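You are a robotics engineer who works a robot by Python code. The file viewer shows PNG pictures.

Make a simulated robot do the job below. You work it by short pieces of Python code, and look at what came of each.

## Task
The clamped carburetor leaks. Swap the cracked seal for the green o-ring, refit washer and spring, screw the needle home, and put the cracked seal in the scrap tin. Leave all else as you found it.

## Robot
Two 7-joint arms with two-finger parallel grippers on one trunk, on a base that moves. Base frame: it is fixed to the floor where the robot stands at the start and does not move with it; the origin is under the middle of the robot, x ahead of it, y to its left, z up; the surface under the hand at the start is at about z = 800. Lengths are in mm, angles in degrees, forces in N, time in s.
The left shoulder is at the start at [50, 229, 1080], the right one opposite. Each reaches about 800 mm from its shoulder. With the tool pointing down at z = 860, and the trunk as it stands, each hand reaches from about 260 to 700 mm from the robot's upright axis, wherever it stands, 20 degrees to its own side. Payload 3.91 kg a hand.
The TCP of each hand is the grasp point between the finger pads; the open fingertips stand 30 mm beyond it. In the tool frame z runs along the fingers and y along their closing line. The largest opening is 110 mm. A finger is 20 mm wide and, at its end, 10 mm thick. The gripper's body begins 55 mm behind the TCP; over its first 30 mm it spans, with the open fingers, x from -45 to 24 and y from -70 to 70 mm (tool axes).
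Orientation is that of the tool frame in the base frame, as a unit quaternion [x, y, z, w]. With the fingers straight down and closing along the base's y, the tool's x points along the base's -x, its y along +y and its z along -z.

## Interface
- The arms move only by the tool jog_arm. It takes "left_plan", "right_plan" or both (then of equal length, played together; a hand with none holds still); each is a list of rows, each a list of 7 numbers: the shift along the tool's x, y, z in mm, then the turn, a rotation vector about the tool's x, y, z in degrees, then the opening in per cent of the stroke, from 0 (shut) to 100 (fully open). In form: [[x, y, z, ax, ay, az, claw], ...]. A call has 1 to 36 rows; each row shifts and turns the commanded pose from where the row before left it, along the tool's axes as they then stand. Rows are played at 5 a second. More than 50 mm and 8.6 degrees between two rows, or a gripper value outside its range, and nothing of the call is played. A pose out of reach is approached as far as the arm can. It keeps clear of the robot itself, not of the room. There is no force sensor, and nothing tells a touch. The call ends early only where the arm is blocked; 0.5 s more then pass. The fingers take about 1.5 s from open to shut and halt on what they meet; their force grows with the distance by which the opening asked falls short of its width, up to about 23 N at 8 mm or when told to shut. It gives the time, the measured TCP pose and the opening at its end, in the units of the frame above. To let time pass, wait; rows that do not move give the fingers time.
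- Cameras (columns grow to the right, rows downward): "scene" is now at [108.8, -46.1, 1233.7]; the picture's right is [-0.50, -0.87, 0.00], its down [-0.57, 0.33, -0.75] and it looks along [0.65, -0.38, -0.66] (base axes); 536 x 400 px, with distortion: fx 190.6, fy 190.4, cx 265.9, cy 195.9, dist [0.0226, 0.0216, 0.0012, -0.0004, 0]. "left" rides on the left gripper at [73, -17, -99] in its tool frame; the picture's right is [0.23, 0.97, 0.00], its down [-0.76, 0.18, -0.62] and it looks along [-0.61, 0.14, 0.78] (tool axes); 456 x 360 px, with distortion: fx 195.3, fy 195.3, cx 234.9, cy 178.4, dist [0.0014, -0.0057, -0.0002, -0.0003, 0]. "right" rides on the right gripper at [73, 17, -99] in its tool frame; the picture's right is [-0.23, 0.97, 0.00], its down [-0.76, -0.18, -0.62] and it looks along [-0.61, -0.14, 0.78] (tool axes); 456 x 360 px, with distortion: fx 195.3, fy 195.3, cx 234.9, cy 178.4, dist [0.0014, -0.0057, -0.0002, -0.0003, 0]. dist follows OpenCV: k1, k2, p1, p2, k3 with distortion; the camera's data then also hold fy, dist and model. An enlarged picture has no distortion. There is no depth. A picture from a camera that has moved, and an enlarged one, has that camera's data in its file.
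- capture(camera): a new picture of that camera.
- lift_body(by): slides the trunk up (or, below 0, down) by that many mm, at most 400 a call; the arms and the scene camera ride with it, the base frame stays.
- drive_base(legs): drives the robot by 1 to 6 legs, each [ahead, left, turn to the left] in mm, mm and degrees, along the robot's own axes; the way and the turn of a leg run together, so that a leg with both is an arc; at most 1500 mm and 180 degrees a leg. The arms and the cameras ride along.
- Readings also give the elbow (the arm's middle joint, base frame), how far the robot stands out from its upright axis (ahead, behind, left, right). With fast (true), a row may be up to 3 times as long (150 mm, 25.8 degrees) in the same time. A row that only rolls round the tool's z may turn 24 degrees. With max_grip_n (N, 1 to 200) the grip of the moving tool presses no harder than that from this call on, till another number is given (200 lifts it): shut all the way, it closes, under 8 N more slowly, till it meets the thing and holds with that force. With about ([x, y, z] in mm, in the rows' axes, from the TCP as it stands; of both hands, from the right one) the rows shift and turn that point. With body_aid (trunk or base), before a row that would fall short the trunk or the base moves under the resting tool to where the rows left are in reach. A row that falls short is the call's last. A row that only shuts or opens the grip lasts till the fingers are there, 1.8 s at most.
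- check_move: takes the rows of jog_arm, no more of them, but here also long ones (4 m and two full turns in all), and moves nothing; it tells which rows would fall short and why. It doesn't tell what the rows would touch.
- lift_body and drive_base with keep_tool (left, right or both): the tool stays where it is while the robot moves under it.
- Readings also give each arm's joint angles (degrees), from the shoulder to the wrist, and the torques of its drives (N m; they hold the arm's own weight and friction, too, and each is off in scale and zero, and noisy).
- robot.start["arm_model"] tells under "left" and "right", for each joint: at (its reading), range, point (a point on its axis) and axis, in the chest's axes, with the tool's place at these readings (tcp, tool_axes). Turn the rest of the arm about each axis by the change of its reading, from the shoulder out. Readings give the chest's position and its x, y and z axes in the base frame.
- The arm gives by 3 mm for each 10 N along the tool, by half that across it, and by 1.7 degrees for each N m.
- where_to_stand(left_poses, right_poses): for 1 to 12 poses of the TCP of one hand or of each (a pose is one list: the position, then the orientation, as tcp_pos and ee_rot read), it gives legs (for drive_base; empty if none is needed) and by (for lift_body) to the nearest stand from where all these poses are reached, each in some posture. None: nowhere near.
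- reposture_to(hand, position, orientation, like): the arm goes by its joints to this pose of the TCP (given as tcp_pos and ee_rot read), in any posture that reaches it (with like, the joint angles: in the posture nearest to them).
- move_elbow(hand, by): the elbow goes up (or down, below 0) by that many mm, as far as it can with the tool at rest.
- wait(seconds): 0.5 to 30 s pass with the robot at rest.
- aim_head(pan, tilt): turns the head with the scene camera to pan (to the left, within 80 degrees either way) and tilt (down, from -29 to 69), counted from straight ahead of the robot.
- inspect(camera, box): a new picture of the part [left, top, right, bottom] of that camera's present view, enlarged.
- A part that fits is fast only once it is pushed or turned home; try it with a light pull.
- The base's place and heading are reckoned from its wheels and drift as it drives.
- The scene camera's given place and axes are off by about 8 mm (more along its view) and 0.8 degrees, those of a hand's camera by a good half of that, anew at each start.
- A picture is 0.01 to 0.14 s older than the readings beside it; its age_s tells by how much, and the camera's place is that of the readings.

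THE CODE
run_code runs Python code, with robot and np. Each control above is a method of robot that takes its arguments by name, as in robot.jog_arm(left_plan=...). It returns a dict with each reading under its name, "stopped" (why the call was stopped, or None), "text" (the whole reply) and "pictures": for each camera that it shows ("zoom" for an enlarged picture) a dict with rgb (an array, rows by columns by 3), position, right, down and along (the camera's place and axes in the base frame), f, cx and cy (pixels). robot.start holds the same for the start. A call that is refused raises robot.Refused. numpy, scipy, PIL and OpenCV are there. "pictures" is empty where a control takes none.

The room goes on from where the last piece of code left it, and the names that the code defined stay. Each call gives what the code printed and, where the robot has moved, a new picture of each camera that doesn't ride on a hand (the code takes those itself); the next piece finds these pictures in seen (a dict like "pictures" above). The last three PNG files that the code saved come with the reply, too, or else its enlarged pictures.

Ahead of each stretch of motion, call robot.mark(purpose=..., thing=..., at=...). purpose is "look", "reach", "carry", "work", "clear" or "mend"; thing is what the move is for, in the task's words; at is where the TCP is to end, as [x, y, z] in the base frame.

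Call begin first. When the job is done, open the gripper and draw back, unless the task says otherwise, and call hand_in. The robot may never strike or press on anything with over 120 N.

Request:
begin()

```text
The code runs in /workdir/runs/start0.
clock: 0.0
left_tcp_pos: [414.8, -44.8, 1104.5]
left_ee_rot: [0.0, 1.0, 0.0, 0.0]
left_finger_gap: 109.8
left_joint angles: [109.3, 3.2, -74.6, 76.7, -73.9, 109.7, -101.1]
left_joint torques: [13.57, 1.78, 6.26, -2.51, -0.06, -0.11, -0.25]
left_elbow: [340.2, 227.2, 1190.5]
right_tcp_pos: [290.2, -383.6, 1099.6]
right_ee_rot: [0.0, 1.0, 0.0, 0.0]
right_finger_gap: 110.0
right_joint angles: [17.3, 113.5, 10.9, 116.9, 124.2, -103.6, 29.7]
right_joint torques: [4.23, 7.79, 4.59, -3.26, 0.02, 0.05, -0.05]
right_elbow: [31.9, -512.3, 1206.2]
trunk travel left (down, up): [-300.0, 203.0]
robot x, y, heading: [1.4, 1.4, -0.0]
stands out: [459.0, 295.0, 295.0, 584.0]
chest position: [0.3, 0.1, 1080.6]
chest axes: [[1.0, 0.0, 0.0], [0.0, 1.0, 0.0], [0.0, 0.0, 1.0]]
head pan, tilt: [-30.1, 41.4]
at 0 s; pictures: scene
```

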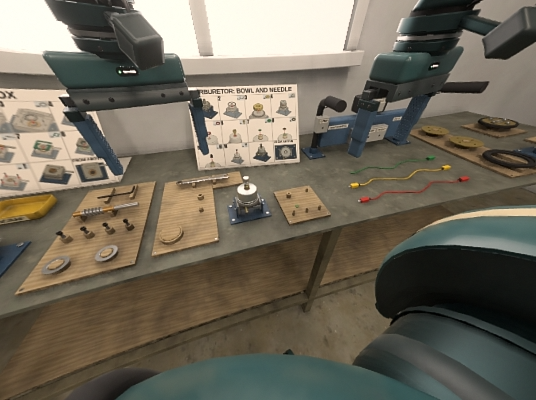

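```python
from PIL import Image
def save(p,name,s=1):
    im=Image.fromarray(p['rgb'])
    if s!=1: im=im.resize((int(im.width*s),int(im.height*s)),Image.LANCZOS)
    im.save(name)
print(robot.start.keys())
print(robot.start['arm_model'])
r=robot.inspect(camera='scene',box=[185,80,310,175]); save(r['pictures']['zoom'],'a.png'); print(r['text'])
r=robot.inspect(camera='scene',box=[215,165,335,245]); save(r['pictures']['zoom'],'b.png')
r=robot.inspect(camera='scene',box=[140,160,260,260]); save(r['pictures']['zoom'],'c.png')
```

```text
dict_keys(['stopped', 'text', 'clock', 'left_tcp_pos', 'left_ee_rot', 'left_finger_gap', 'left_joint angles', 'left_joint torques', 'left_elbow', 'right_tcp_pos', 'right_ee_rot', 'right_finger_gap', 'right_joint angles', 'right_joint torques', 'right_elbow', 'trunk travel left (down, up)', 'robot x, y, heading', 'stands out', 'chest position', 'chest axes', 'head pan, tilt', 'pictures', 'arm_model'])
{'left': {'at': [109.34, 3.25, -74.62, 76.74, -73.95, 109.69, -101.09], 'range': [[-66.0, 170.0], [-23.0, 147.0], [-147.0, 147.0], [2.0, 144.0], [-164.0, 164.0], [-115.0, 115.0], [-172.0, 172.0]], 'point': [[50.0, 164.6, 0.0], [50.0, 229.0, 0.0], [137.6, 234.3, 30.8], [341.3, 227.3, 107.9], [377.2, 144.1, 145.4], [414.0, -44.4, 214.2], [414.0, -44.4, 159.2]], 'axis': [[0.0, -1.0, 0.0], [-0.3312, 0.0, 0.9436], [-0.942, -0.0567, -0.3307], [0.3335, -0.2648, -0.9048], [-0.1807, 0.924, -0.337], [0.9814, 0.1919, 0.0001], [-0.0001, 0.0001, 1.0]], 'slides': [False, False, False, False, False, False, False], 'tcp': [414.0, -44.4, 24.2], 'tool_axes': [[-1.0, 0.0004, -0.0001], [0.0004, 1.0, -0.0001], [0.0001, -0.0001, -1.0]]}, 'right': {'at': [17.27, 113.5, 10.88, 116.85, 124.19, -103.62, 29.68], 'range': [[-66.0, 170.0], [-23.0, 147.0], [-147.0, 147.0],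 [2.0, 144.0], [-164.0, 164.0], [-115.0, 115.0], [-172.0, 172.0]], 'point': [[50.0, -164.6, 0.0], [50.0, -229.0, 0.0], [39.0, -314.3, 35.4], [31.0, -511.8, 127.2], [118.0, -481.3, 160.7], [290.2, -383.1, 208.8], [290.2, -383.1, 153.8]], 'axis': [[0.0, -1.0, 0.0], [-0.9549, 0.0, -0.2969], [-0.1184, -0.9171, 0.3808], [-0.4475, 0.3916, 0.804], [0.8443, 0.4813, 0.2355], [0.4953, -0.8687, -0.0001], [0.0, 0.0001, -1.0]], 'slides': [False, False, False, False, False, False, False], 'tcp': [290.2, -383.1, 18.8], 'tool_axes': [[-1.0, -0.0002, 0.0], [-0.0002, 1.0, 0.0001], [0.0, 0.0001, -1.0]]}}
4.21 times; it has an f, cx and cy of its own
at 0 s; pictures: a.png, b.png, c.png
```

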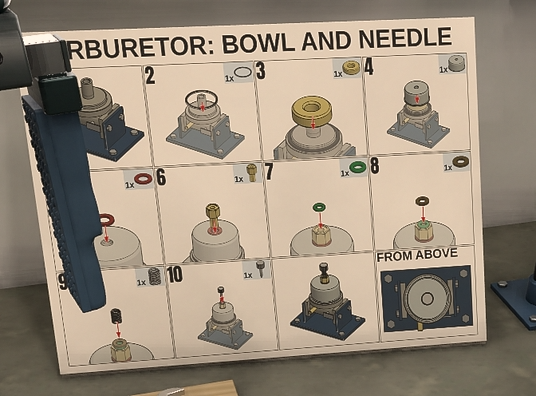

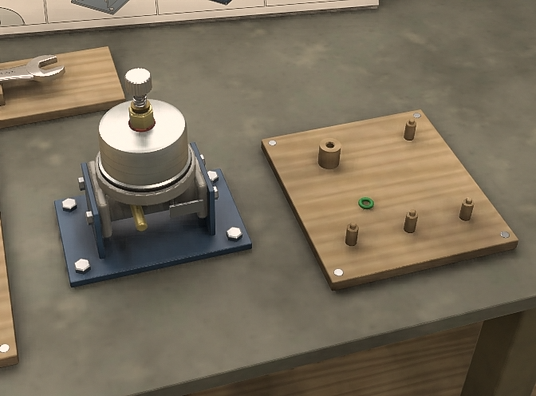

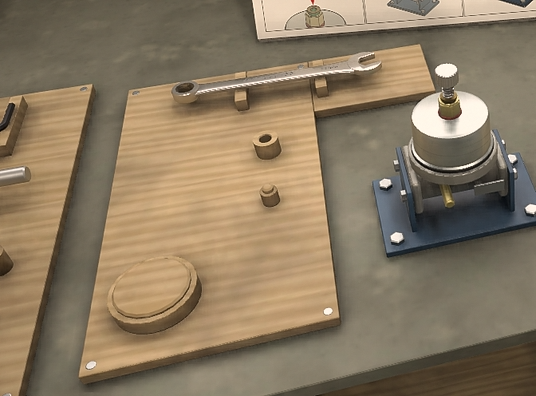

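```python
r=robot.inspect(camera='scene',box=[226,168,272,214]); save(r['pictures']['zoom'],'a.png',2); print(r['text'])
r=robot.inspect(camera='scene',box=[195,118,295,172]); save(r['pictures']['zoom'],'b.png',2)
r=robot.capture(camera='scene'); save(r['pictures']['scene'],'c.png',2.5)
print({k:v for k,v in r['pictures']['scene'].items() if k!='rgb'})
```

```text
8.59 times; it has an f, cx and cy of its own
{'position': array([ 108.8,  -46.1, 1233.7]), 'right': array([-0.5011, -0.8654,  0.    ]), 'down': array([-0.5721,  0.3313, -0.7503]), 'along': array([ 0.6493, -0.376 , -0.6611]), 'f': 190.6, 'cx': 265.9, 'cy': 195.9, 'fy': 190.4, 'dist': array([ 0.0226,  0.0216,  0.0012, -0.0004,  0.    ]), 'model': 'radial', 'age_s': 0.052}
at 0 s; pictures: a.png, b.png, c.png
```

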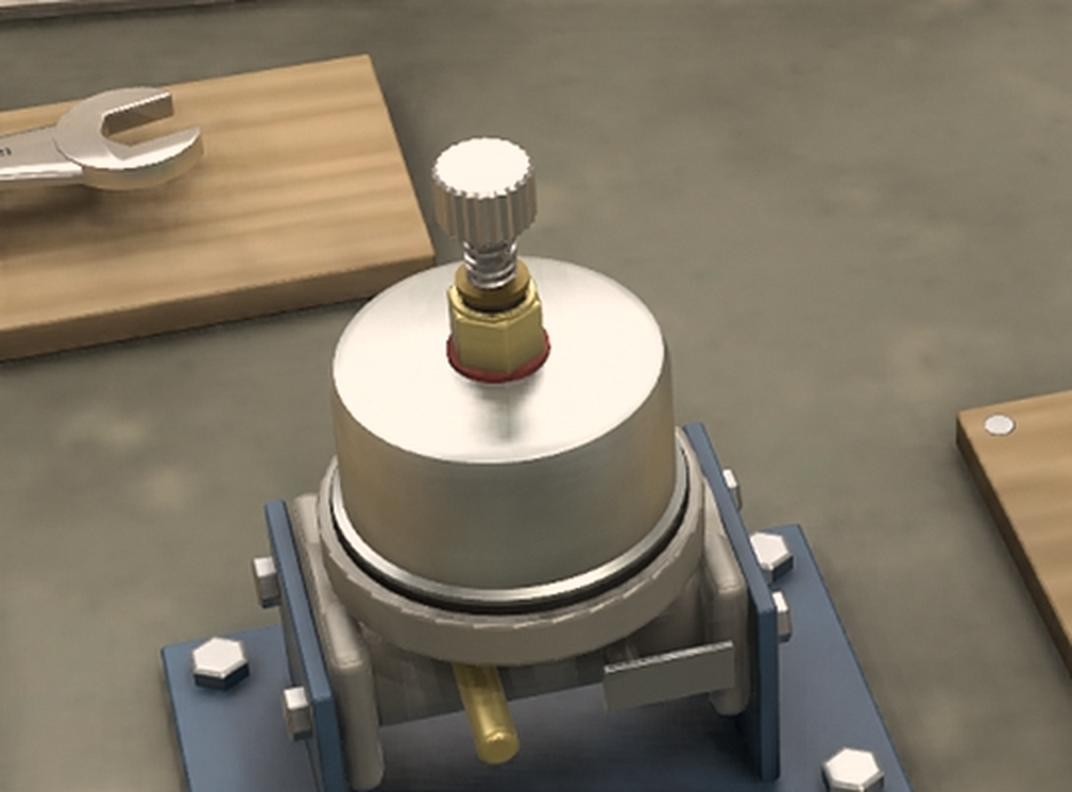

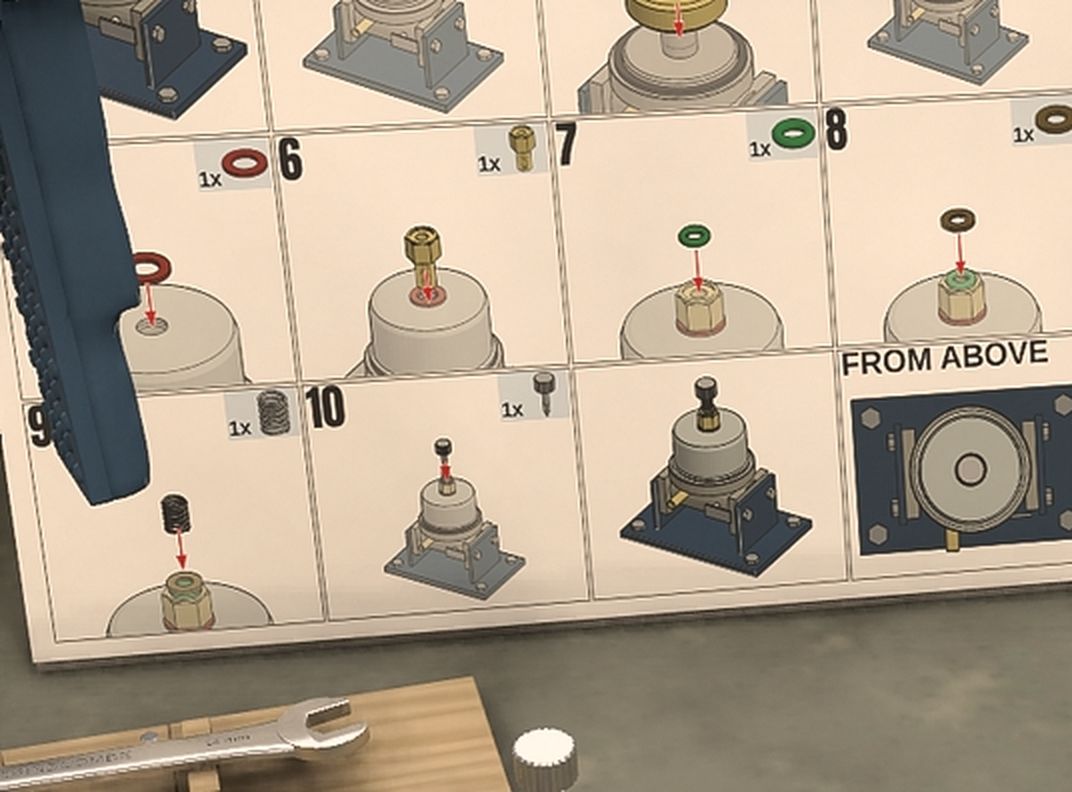

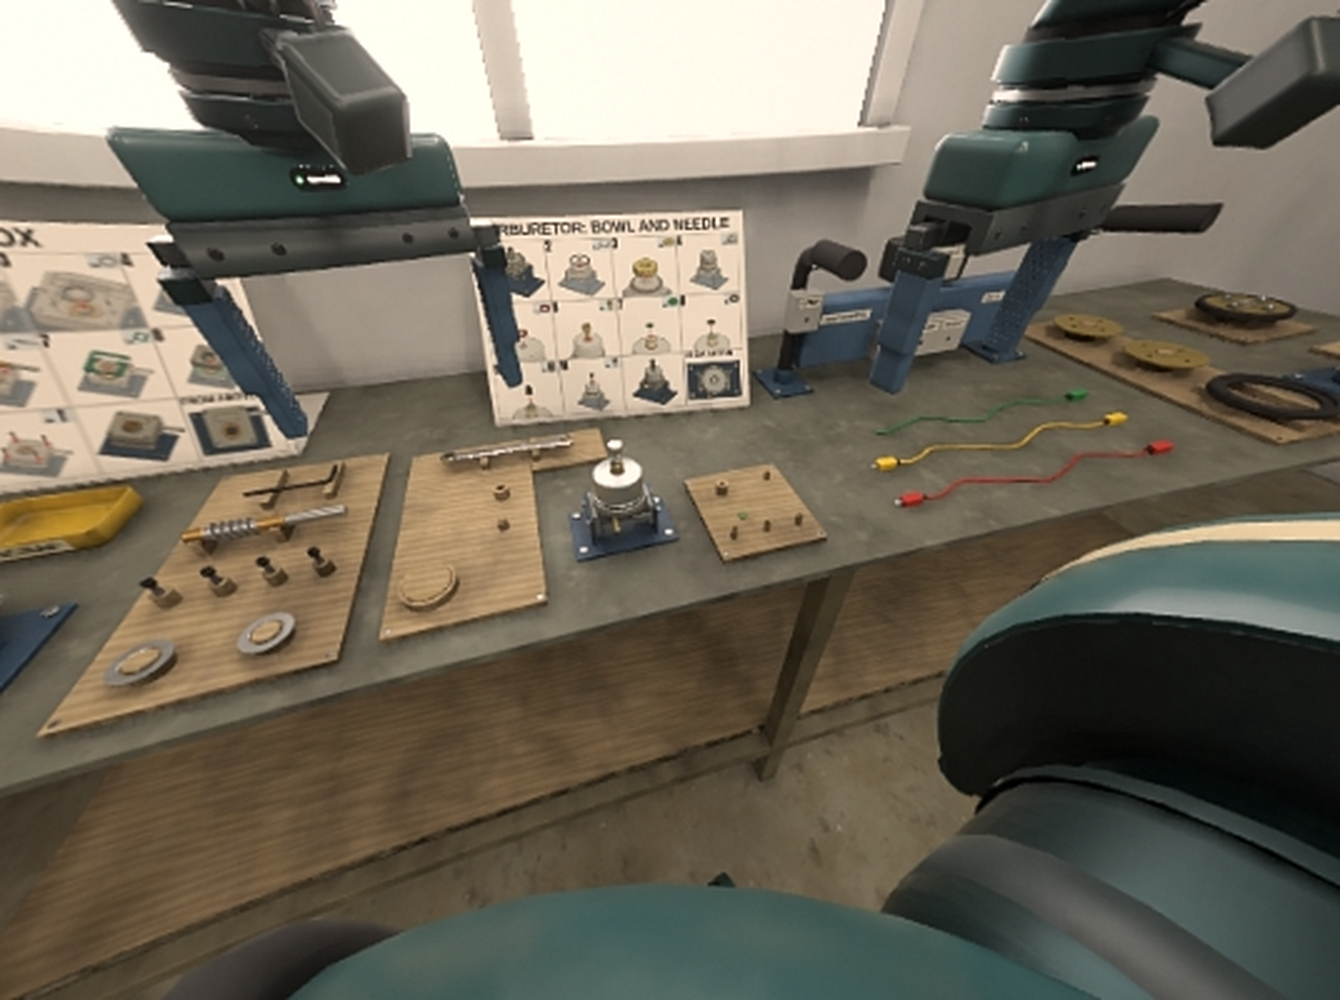

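```python
r=robot.capture(camera='left'); L0=r['pictures']['left']; save(L0,'a.png',2.5)
print({k:v for k,v in L0.items() if k!='rgb'})
r=robot.capture(camera='right'); R0=r['pictures']['right']; save(R0,'b.png',2.5)
print({k:v for k,v in R0.items() if k!='rgb'})
```

```text
{'position': array([ 340.5,  -61.1, 1202.1]), 'right': array([-2.260e-01,  9.741e-01, -6.000e-04]), 'down': array([0.762 , 0.1772, 0.6228]), 'along': array([ 0.6068,  0.1403, -0.7823]), 'f': 195.3, 'cx': 234.9, 'cy': 178.4, 'fy': 195.3, 'dist': array([ 0.0014, -0.0057, -0.0002, -0.0003,  0.    ]), 'model': 'radial', 'age_s': 0.049}
{'position': array([ 215.2, -365.7, 1198.6]), 'right': array([2.285e-01, 9.735e-01, 1.000e-04]), 'down': array([ 0.7613, -0.1789,  0.6233]), 'along': array([ 0.6068, -0.1423, -0.782 ]), 'f': 195.3, 'cx': 234.9, 'cy': 178.4, 'fy': 195.3, 'dist': array([ 0.0014, -0.0057, -0.0002, -0.0003,  0.    ]), 'model': 'radial', 'age_s': 0.029}
at 0 s; pictures: a.png, b.png
```

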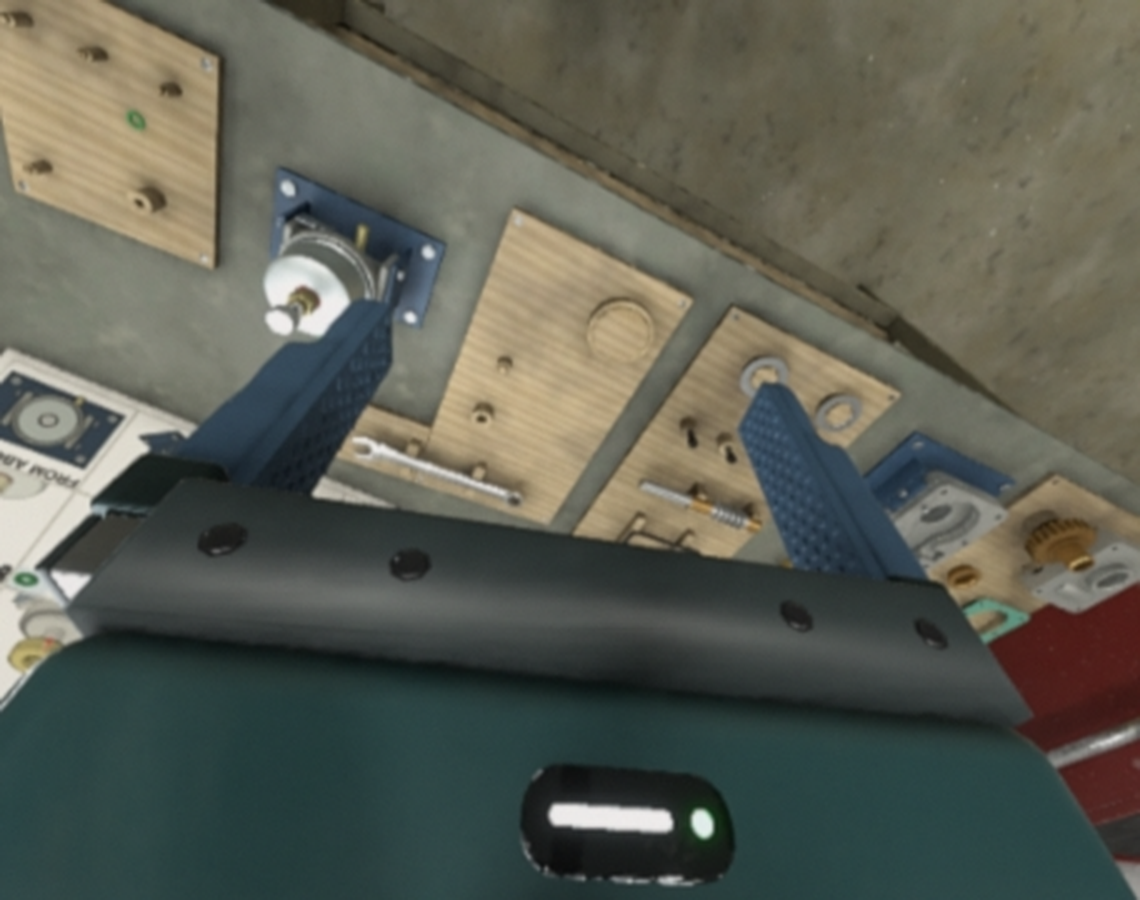

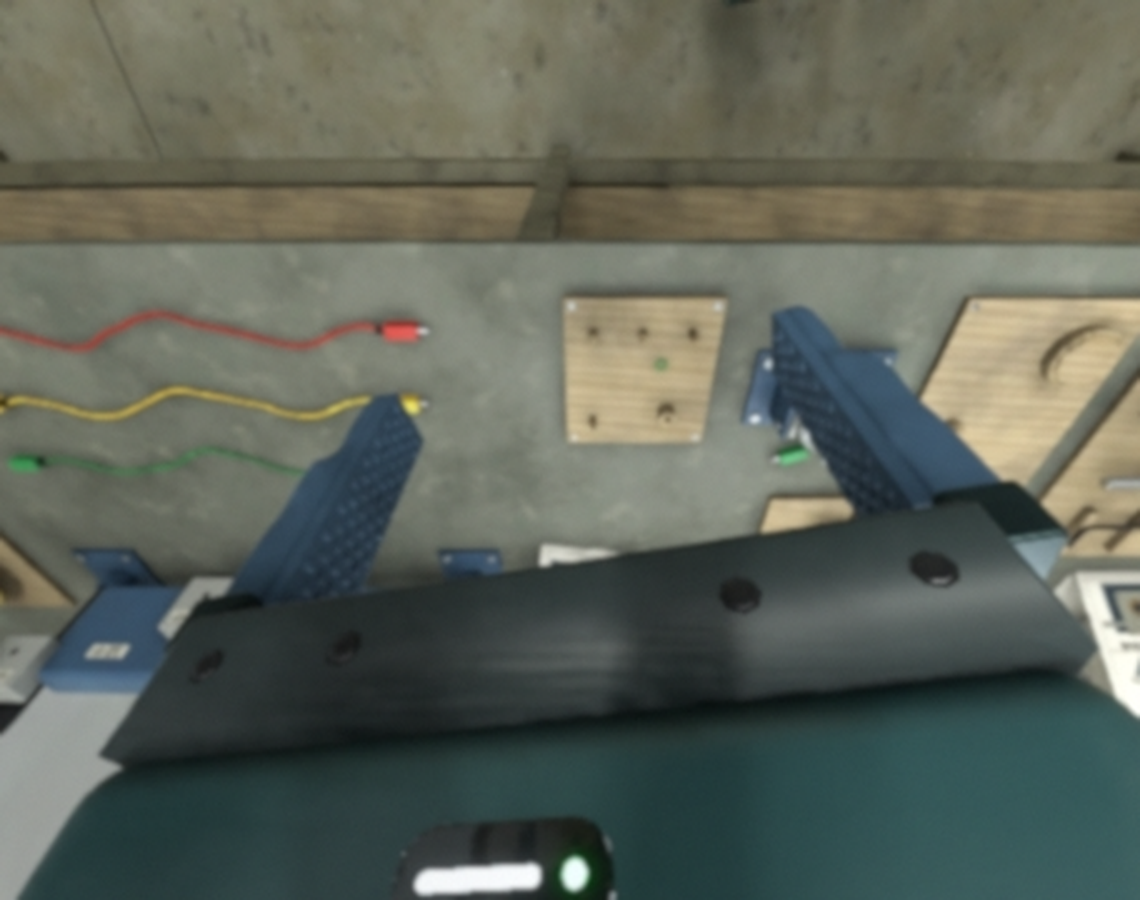

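```python
r=robot.inspect(camera='scene',box=[0,175,90,245]); save(r['pictures']['zoom'],'a.png',1.5); print(r['text'])
r=robot.inspect(camera='right',box=[215,105,345,205]); save(r['pictures']['zoom'],'b.png',2)
r=robot.inspect(camera='left',box=[90,60,185,140]); save(r['pictures']['zoom'],'c.png',2)
```

```text
5.85 times; it has an f, cx and cy of its own
at 0 s; pictures: a.png, b.png, c.png
```

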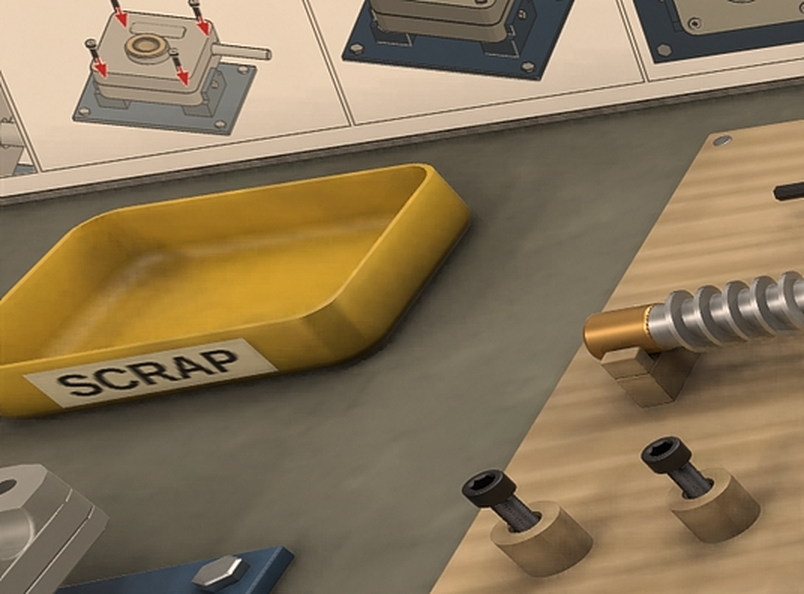

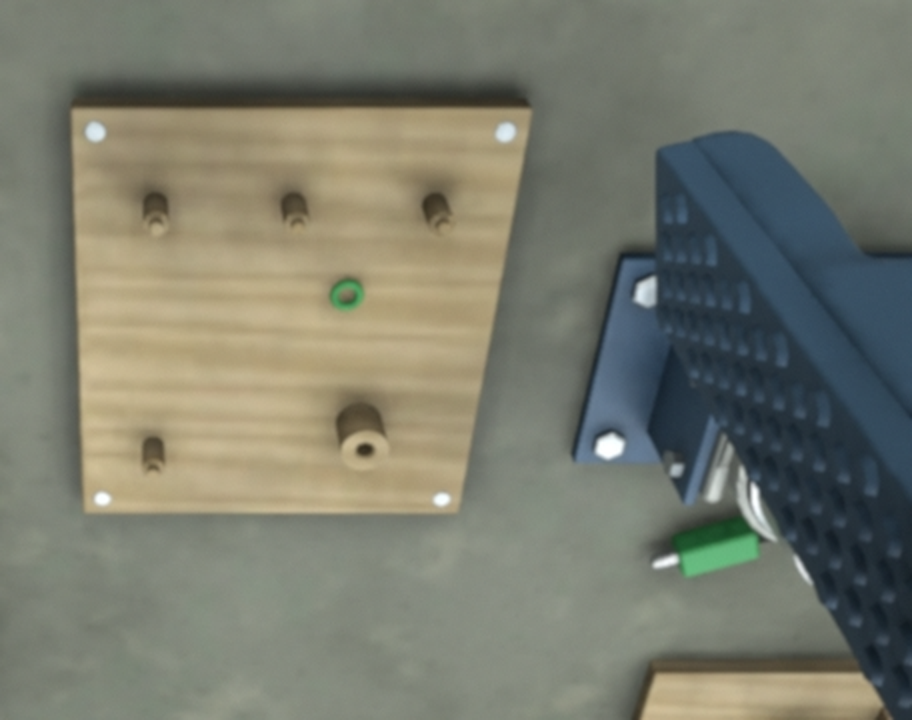

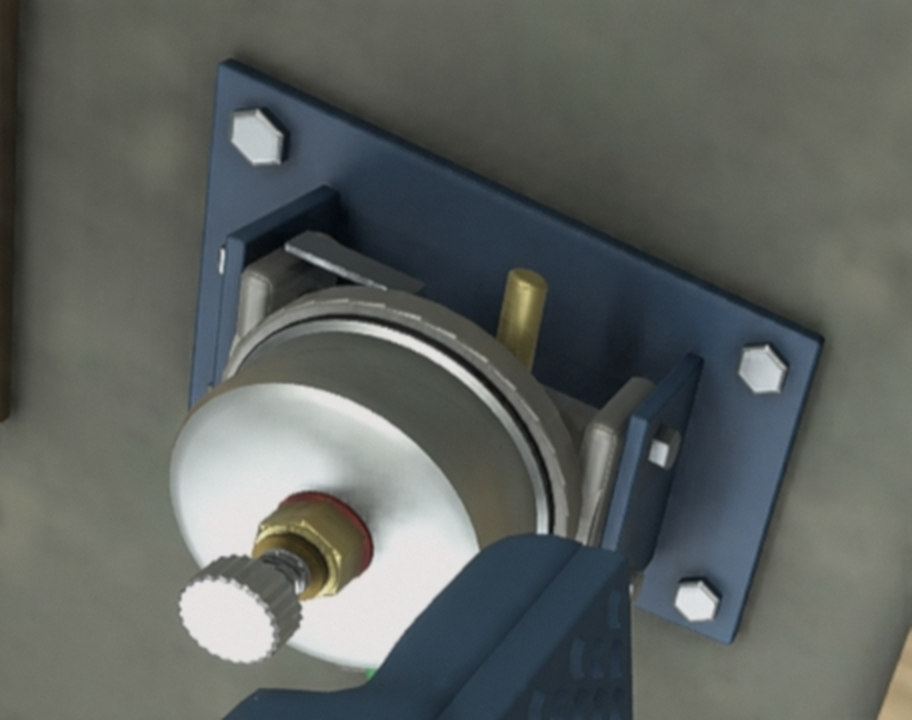

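```python
import cv2
from scipy.spatial.transform import Rotation as Rot
np.set_printoptions(precision=2,suppress=True)
def ray(p,u,v):
    f=p['f']; fy=p.get('fy',f)
    if 'dist' in p and p['dist'] is not None and np.any(p['dist']):
        K=np.array([[f,0,p['cx']],[0,fy,p['cy']],[0,0,1.]])
        x,y=cv2.undistortPoints(np.array([[[u,v]]],float),K,np.array(p['dist'],float))[0,0]
    else:
        x=(u-p['cx'])/f; y=(v-p['cy'])/fy
    d=x*np.array(p['right'])+y*np.array(p['down'])+np.array(p['along'])
    return np.array(p['position'],float),d/np.linalg.norm(d)
def proj(p,X):
    d=np.array(X,float)-p['position']
    x=d@p['right']/(d@p['along']); y=d@p['down']/(d@p['along'])
    if 'dist' in p and p['dist'] is not None and np.any(p['dist']):
        k1,k2,p1,p2,k3=p['dist']; r2=x*x+y*y; g=1+k1*r2+k2*r2*r2+k3*r2**3
        x,y=x*g+2*p1*x*y+p2*(r2+2*x*x), y*g+p1*(r2+2*y*y)+2*p2*x*y
    return np.array([p['f']*x+p['cx'],p.get('fy',p['f'])*y+p['cy']])
def onz(p,u,v,z):
    o,d=ray(p,u,v); return o+d*(z-o[2])/d[2]
def tri(rs):
    A=np.zeros((3,3));b=np.zeros(3)
    for o,d in rs:
        M=np.eye(3)-np.outer(d,d);A+=M;b+=M@o
    X=np.linalg.solve(A,b)
    return X,[round(float(np.linalg.norm(np.cross(X-o,d))),2) for o,d in rs]
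def zoom(cam,box):
    return robot.inspect(camera=cam,box=[int(round(b)) for b in box])['pictures']['zoom']
def zoomat(cam,X,w=40):
    p=robot.capture(camera=cam)['pictures'][cam]
    u,v=proj(p,X); H,W=p['rgb'].shape[:2]
    h=w*H/W
    l=min(max(u-w,0),W-2*w); t=min(max(v-h,0),H-2*h)
    return zoom(cam,[l,t,l+2*w,t+2*h])
S1=zoom('scene',[268,176,338,228]); save(S1,'a.png',2)
L1=zoom('left',[0,0,100,110]); save(L1,'b.png',2)
R1=zoom('right',[218,112,298,182]); save(R1,'c.png',2)
for p in (S1,L1,R1): print(p['rgb'].shape,{k:v for k,v in p.items() if k!='rgb'})
```

```text
(396, 536, 3) {'position': array([ 108.8,  -46.1, 1233.7]), 'right': array([-0.5 , -0.87,  0.  ]), 'down': array([-0.57,  0.33, -0.75]), 'along': array([ 0.65, -0.38, -0.66]), 'f': 1448.8, 'cx': -13.5, 'cy': 151.4, 'age_s': 0.052}
(360, 456, 3) {'position': array([ 340.5,  -61.1, 1202.1]), 'right': array([-0.23,  0.97, -0.  ]), 'down': array([0.76, 0.18, 0.62]), 'along': array([ 0.61,  0.14, -0.78]), 'f': 609.9, 'cx': 757.1, 'cy': 573.4, 'age_s': 0.049}
(360, 456, 3) {'position': array([ 215.2, -365.7, 1198.6]), 'right': array([0.23, 0.97, 0.  ]), 'down': array([ 0.76, -0.18,  0.62]), 'along': array([ 0.61, -0.14, -0.78]), 'f': 1003.4, 'cx': 109.2, 'cy': 341.2, 'age_s': 0.029}
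at 0 s; pictures: a.png, b.png, c.png
```

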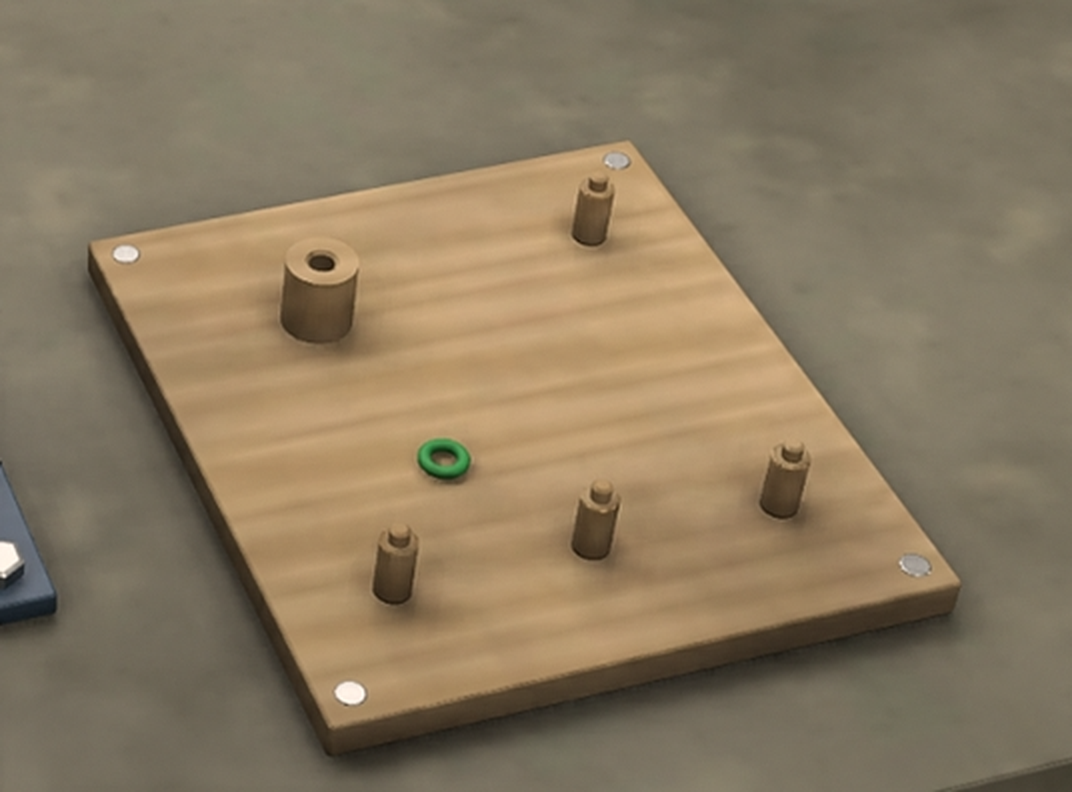

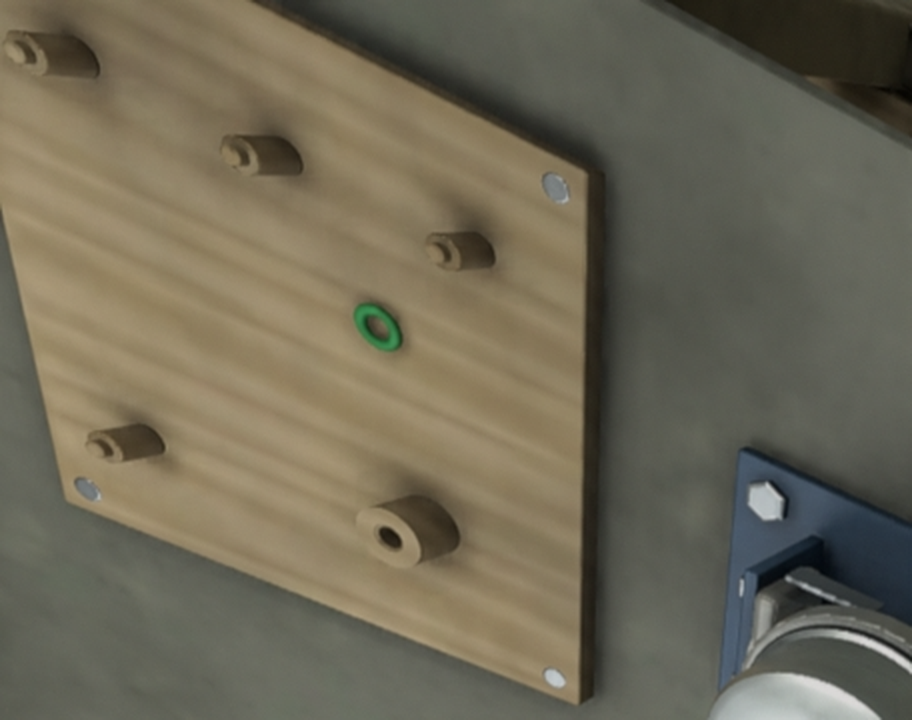

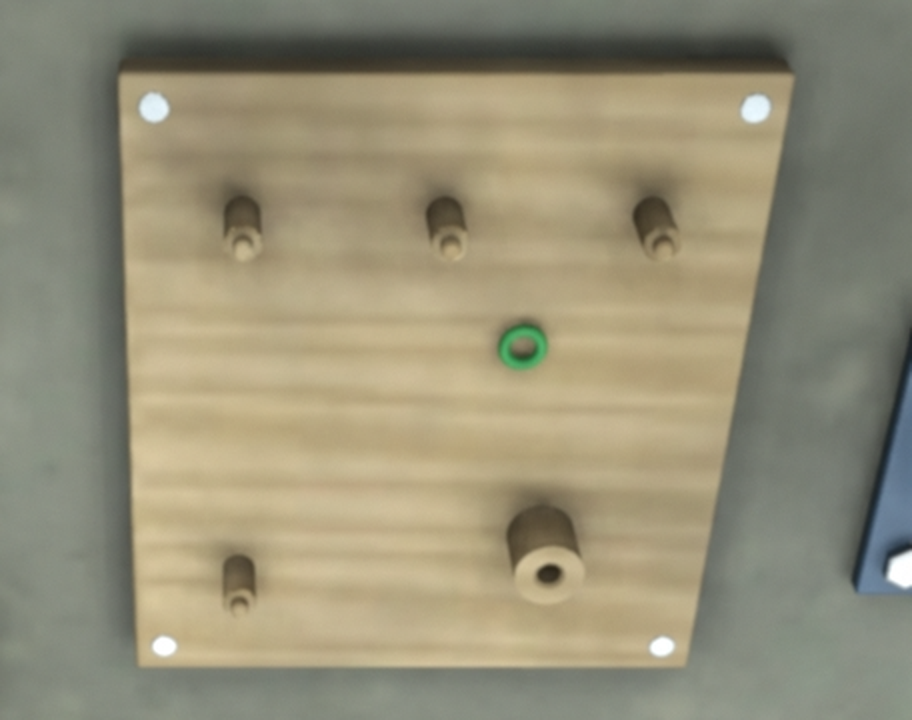

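```python
def r2(p,x,y,s=2): return ray(p,(x+.5)/s-.5,(y+.5)/s-.5)
feat={
'scrNL':[(350,692),(556,188),(755,108)],
'scrNR':[(915,565),None,(154,107)],
'scrFL':[(126,254),(555,677),(662,646)],
'scrFR':[(617,160),(87,489),(164,646)],
'oring':[(444,458),(378,327),(523,347)],
'holder':[(321,262),(390,538),(549,574)],
'peg1':[(399,531),(436,251),(664,250)],
'peg2':[(602,488),(230,154),(451,250)],
'peg3':[(793,449),(14,50),(243,250)],
'peg4':[(598,180),(94,447),(239,607)],
}
for k,v in feat.items():
    rs=[r2(p,*x) for p,x in zip((S1,L1,R1),v) if x]
    print(k,*tri(rs), '| S-L',tri(rs[:2])[0], 'L-R',tri(rs[-2:])[0])
S2=zoom('scene',[226,168,272,214]); L2=zoom('left',[90,60,185,140])
print('head',tri([r2(S2,483,168),r2(L2,226,618)]))
print('red',tri([r2(S2,498,346),r2(L2,325,536)]))
print('boltNL',tri([r2(S2,219,658),r2(L2,697,601)]))
print('boltNR',tri([r2(S2,851,768),r2(L2,256,137)]))
```

```text
scrNL [ 397.43 -297.48  805.47] [2.9, 1.94, 1.86] | S-L [ 399.01 -301.46  799.03] L-R [ 397.59 -297.23  809.3 ]
scrNR [ 368.88 -416.69  803.2 ] [2.95, 2.95] | S-L [ 368.88 -416.69  803.2 ] L-R [ 368.88 -416.69  803.2 ]
scrFL [ 529.9  -328.93  806.54] [3.05, 0.86, 2.52] | S-L [ 533.95 -333.99  798.65] L-R [ 529.71 -328.29  809.61]
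scrFR [ 502.5  -448.57  805.55] [3.89, 1.28, 2.85] | S-L [ 507.67 -458.53  795.05] L-R [ 502.78 -446.87  808.89]
oring [ 439.85 -351.13  807.07] [3.23, 1.56, 2.27] | S-L [ 442.61 -357.01  799.07] L-R [ 440.05 -350.27  810.65]
holder [ 490.55 -353.8   822.55] [3.05, 1.16, 2.25] | S-L [ 494.11 -359.48  814.95] L-R [ 490.58 -353.    825.53]
peg1 [ 415.58 -320.39  822.17] [2.81, 1.44, 2.07] | S-L [ 417.08 -324.31  816.37] L-R [ 415.72 -319.94  825.52]
peg2 [ 405.72 -363.02  821.82] [3.28, 1.73, 2.27] | S-L [ 407.73 -368.94  814.41] L-R [ 406.08 -362.07  825.51]
peg3 [ 396.04 -404.65  821.05] [3.72, 1.87, 2.61] | S-L [ 398.09 -412.17  812.74] L-R [ 396.57 -403.16  825.18]
peg4 [ 483.72 -425.27  821.9 ] [3.51, 1.42, 2.49] | S-L [ 487.65 -433.18  813.37] L-R [ 483.84 -423.89  825.25]
head (array([ 502.38, -211.8 ,  927.4 ]), [1.0, 1.0])
red (array([ 503.25, -212.14,  890.22]), [0.98, 0.98])
boltNL (array([ 545.68, -168.86,  802.92]), [1.49, 1.49])
boltNR (array([ 463.43, -258.08,  801.4 ]), [1.72, 1.72])
at 0 s; pictures: 016_zoom.png, 017_zoom.png
```

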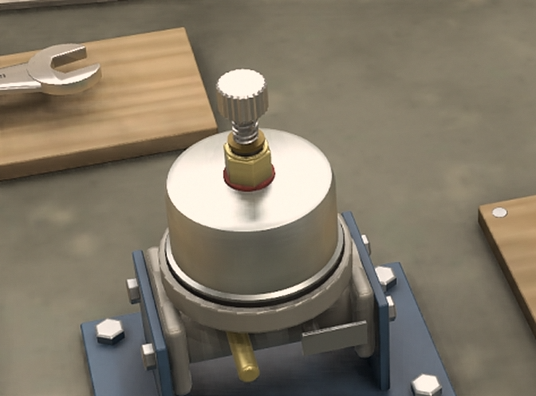

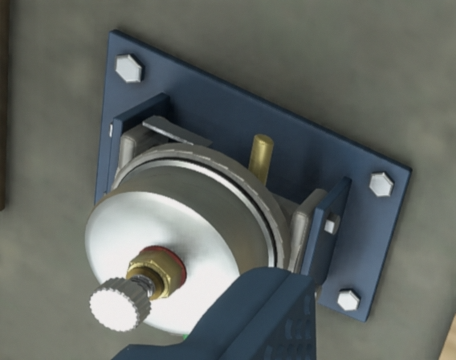

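```python
S0=robot.capture(camera='scene')['pictures']['scene']
T=zoom('scene',[0,175,90,245])
for z in (815,825):
    print(z,[onz(T,x/1.5,y/1.5,z) for x,y in [(430,165),(100,213),(325,312),(0,365)]])
print('table edge',onz(S0,0,318,790),onz(S0,330,228,790),onz(S0,536,180,790))
print('poster foot',onz(S0,199,170,792),onz(S0,299,162,792))
save(zoom('scene',[246,122,298,146]),'a.png',2)
save(zoom('scene',[198,143,272,171]),'b.png',2)
q=[0,1,0,0]
print(robot.where_to_stand(left_poses=[[500,-209,945]+q,[500,-209,1000]+q],right_poses=[[500,-209,945]+q,[440,-351,840]+q,[490,-353,900]+q])['text'])
```

```text
815 [array([868.25, 301.05, 815.  ]), array([895.11, 401.58, 815.  ]), array([787.83, 317.76, 815.  ]), array([810.71, 406.61, 815.  ])]
825 [array([850.11, 292.76, 825.  ]), array([876.33, 390.89, 825.  ]), array([771.61, 309.07, 825.  ]), array([793.95, 395.8 , 825.  ])]
table edge [494.5  316.17 790.  ] [ 326.07 -390.24  790.  ] [  143.07 -1165.05   790.  ]
poster foot [ 821.32 -139.56  792.  ] [ 664.84 -535.98  792.  ]
legs: [[75.0, -150.0, 0.0]]
by: 100.0
at 0 s; pictures: scene, a.png, b.png
```

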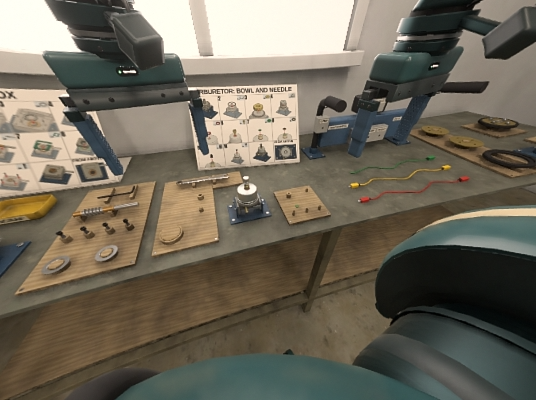

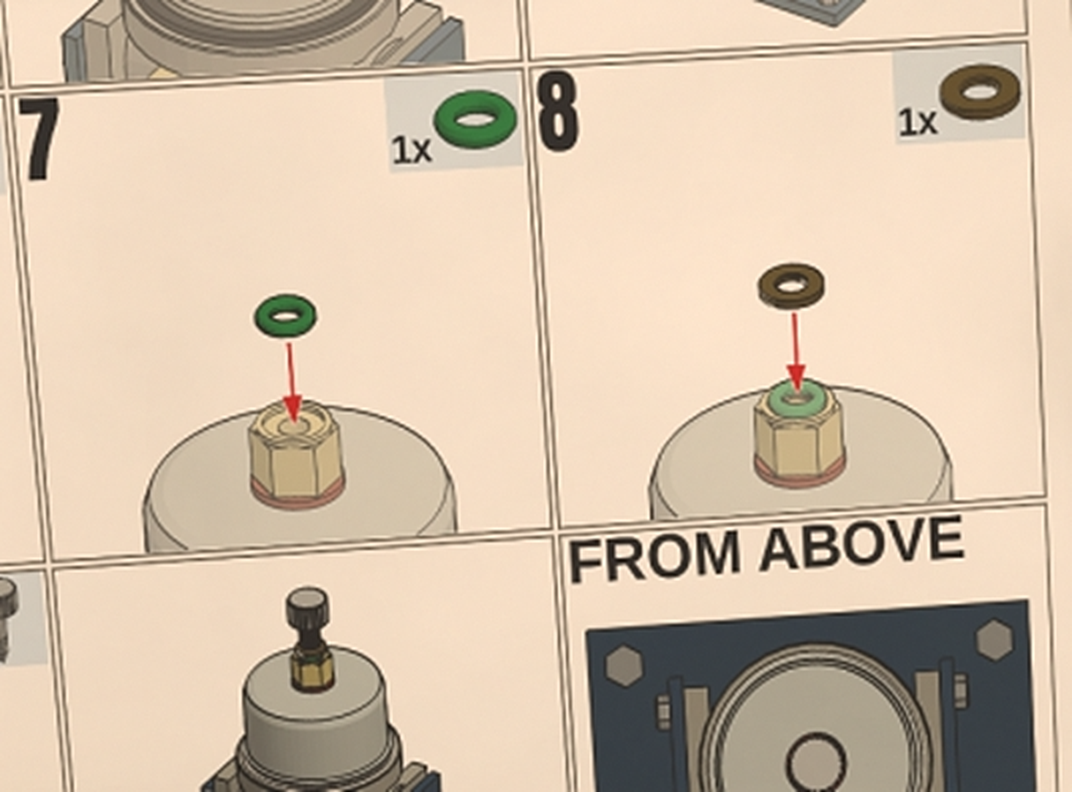

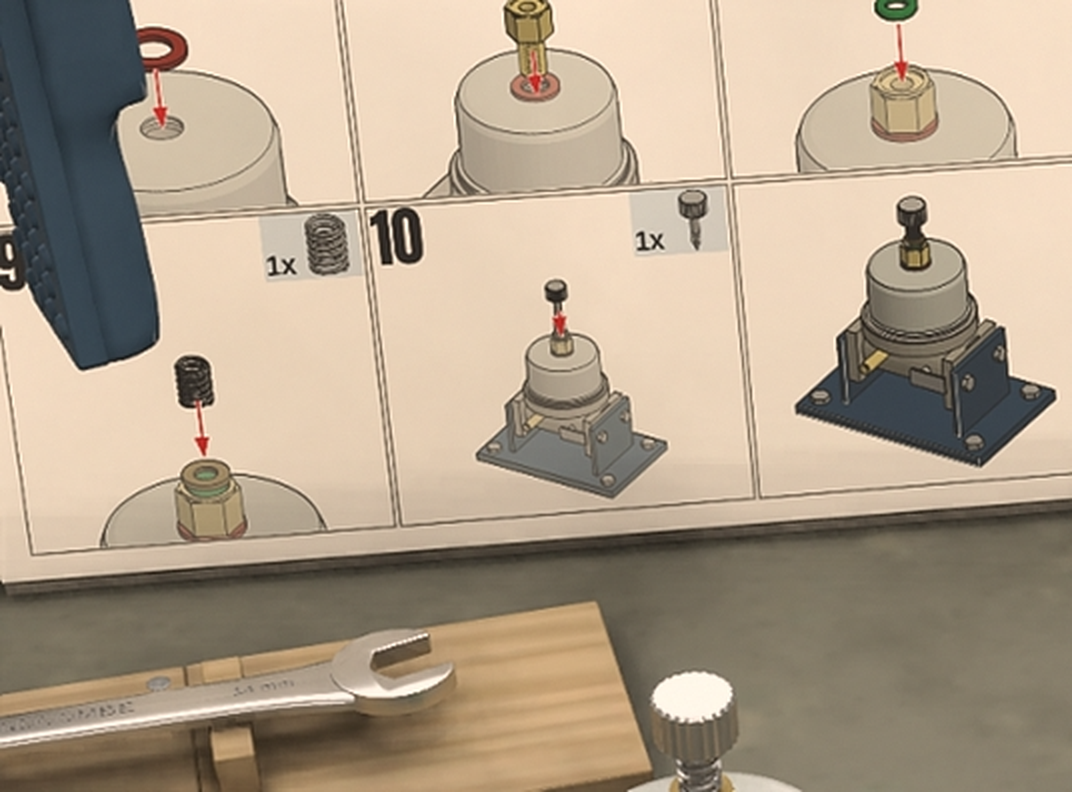

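```python
F1=zoom('right',[120,145,196,205]); save(F1,'a.png',2)
F2=zoom('right',[290,110,366,170]); save(F2,'b.png',2)
F3=zoom('scene',[335,85,425,165]); save(F3,'c.png',2)
st=robot.start
def pose(r,h='right'): return np.array(r[h+'_tcp_pos'],float),Rot.from_quat(r[h+'_ee_rot'])
P,Q=pose(st); print(P,Q.as_quat(),st['right_ee_rot'])
print(Q.inv().apply(R0['position']-P),Q.inv().apply([R0['right'],R0['down'],R0['along']]))
for y,F in((-55,F1),(55,F2)):
    print([2*proj(F,P+Q.apply([x,y,30])) for x in(-10,0,10)])
```

```text
[ 290.2 -383.6 1099.6] [0. 1. 0. 0.] [0.0, 1.0, 0.0, 0.0]
[ 75.   17.9 -99. ] [[-0.23  0.97 -0.  ]
 [-0.76 -0.18 -0.62]
 [-0.61 -0.14  0.78]]
[array([636.67, 361.86]), array([573.86, 246.71]), array([506.  , 122.29])]
[array([221.85, 464.73]), array([221.92, 323.37]), array([222.  , 169.31])]
at 0 s; pictures: a.png, b.png, c.png
```

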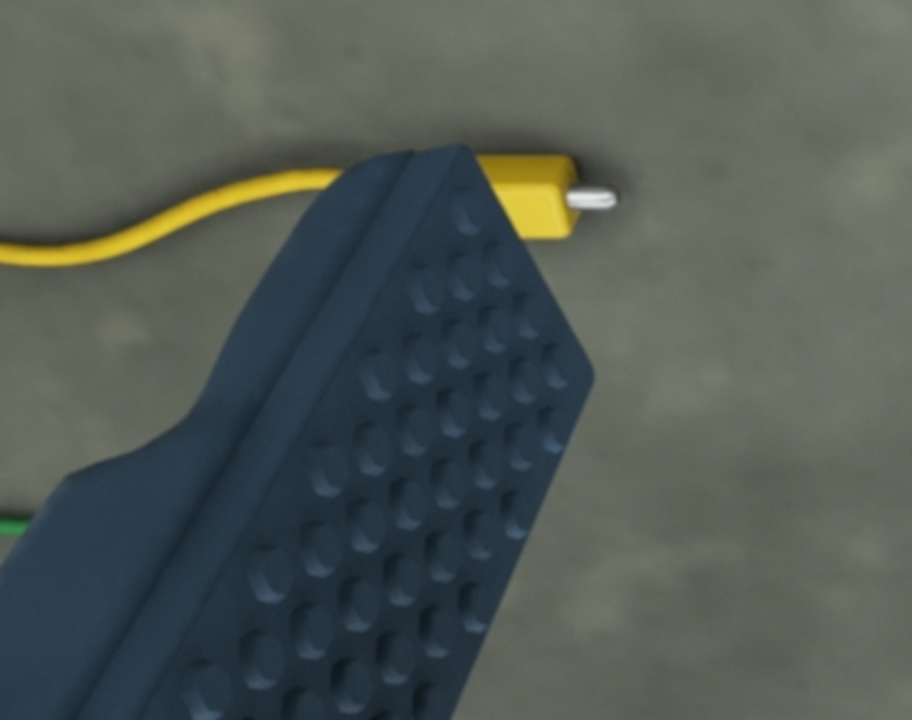

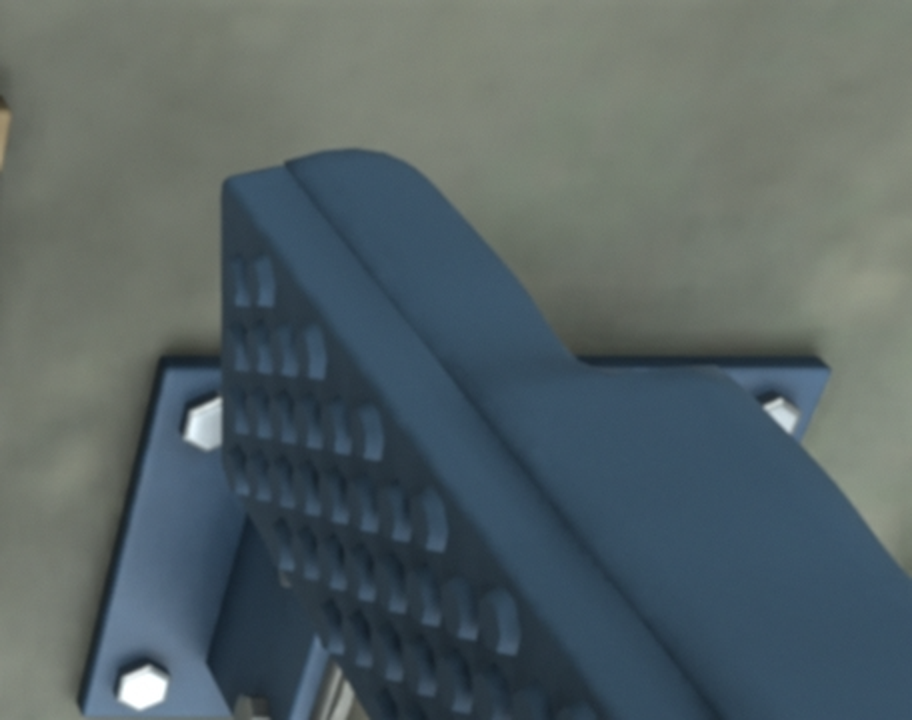

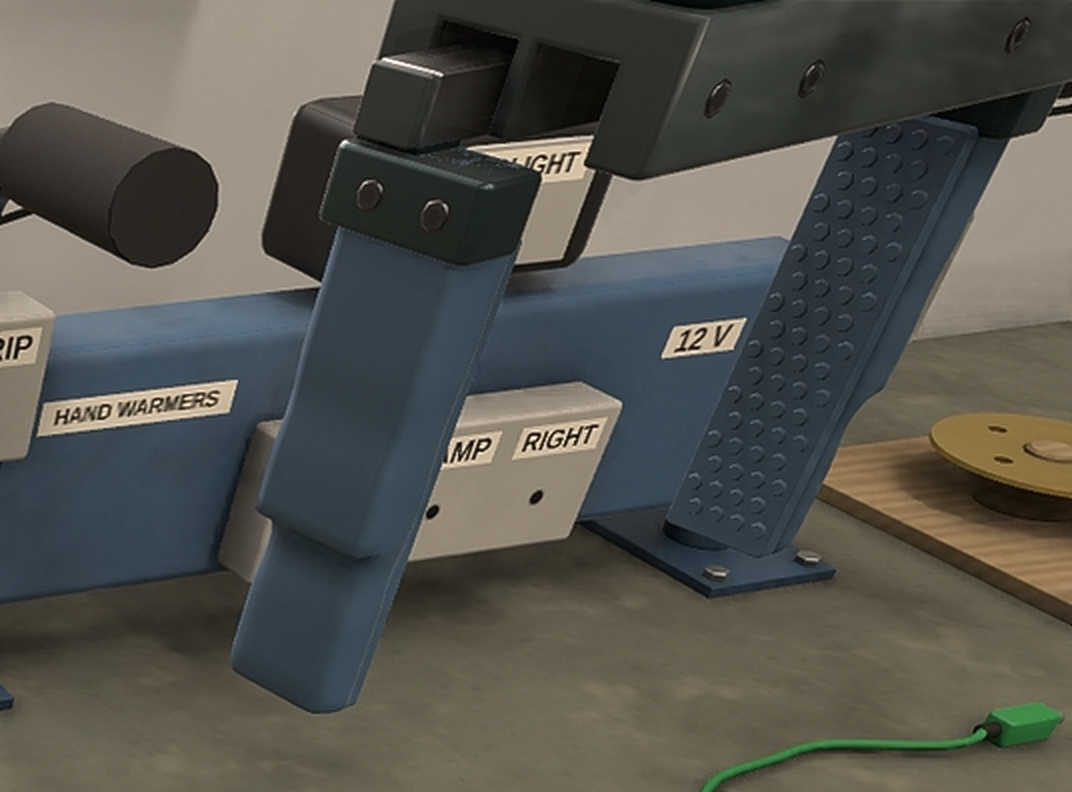

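```python
r=robot.capture(camera='right'); print([k for k in r.keys()]); print(r['text'])
from scipy.spatial.transform import Slerp
QD=Rot.from_quat([0,1,0,0])
def down(yaw): return Rot.from_euler('z',yaw,degrees=True)*QD
CMD={'right':[np.array([290.2,-383.1,1099.4]),QD,100.],'left':[np.array([414.3,-44.4,1104.8]),QD,100.]}
def rows_from(h,poses):
    P,Q,_=CMD[h]; rows=[]
    for p,q,g in poses:
        d=Q.inv().apply(np.array(p)-P); rv=np.degrees((Q.inv()*q).as_rotvec())
        rows.append([float(x) for x in list(d)+list(rv)+[g]]); P,Q=np.array(p),q
    return rows
def seg(a,b,n,ease=True):
    out=[]; rv=(a[1].inv()*b[1]).as_rotvec()
    for i in range(1,n+1):
        t=i/n
        if ease: t=0.5*t+0.5*(3*t*t-2*t**3)
        out.append([a[0]+(np.array(b[0])-a[0])*t,a[1]*Rot.from_rotvec(rv*t),a[2]+(b[2]-a[2])*t])
    return out
def leftpose(cam,az,tilt):
    f=np.array([np.cos(np.radians(az)),np.sin(np.radians(az)),0]); s,c=np.sin(np.radians(tilt)),np.cos(np.radians(tilt))
    z=f*s+np.array([0,0,-c]); x=-(f*c+np.array([0,0,s])); y=np.cross(z,x)
    Q=Rot.from_matrix(np.c_[x,y,z]); return np.array(cam)-Q.apply([73,-17,-99]),Q
for cam,az,tilt in(([460,110,1020],-80,42),([430,100,1020],-72,42)):
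    Pl,Ql=leftpose(cam,az,tilt); print(Pl,np.degrees((QD.inv()*Ql).magnitude()))
    print(robot.check_move(left_plan=rows_from('left',seg(CMD['left'],[Pl,Ql,100],16)))['text'])
ps=seg(CMD['right'],[[430,-310,1050],down(-40),60],8); ps+=seg(ps[-1],[[500,-209,1000],down(-110),35],10)
ps+=seg(ps[-1],[[500,-209,955],down(-110),35],2)
for k in range(1,14): ps.append([ps[-1][0],down(-110+24*k),0])
print(robot.check_move(right_plan=rows_from('right',ps)))
```

```text
['stopped', 'text', 'taken', 'pictures']
taken
[497.67  -5.71 995.28] 88.68670160966904
left hand would fall short: row 13, 14, 15, 16 (row 13: joint 7 at its end (1 is at the shoulder); short by 8.0 mm and 5.0 degrees; another posture of the arm reaches the last pose; with body_aid the robot looks for a place from which the rows are in reach)
[483.4   -9.34 995.28] 81.89989188336428
left hand would fall short: row 15, 16 (row 15: joint 7 at its end (1 is at the shoulder); short by 6.0 mm and 4.0 degrees; another posture of the arm reaches the last pose; with body_aid the robot looks for a place from which the rows are in reach)
{'stopped': None, 'text': 'every row is in reach', 'every row is in reach': '', 'pictures': {}}
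at 0 s; pictures: scene
```

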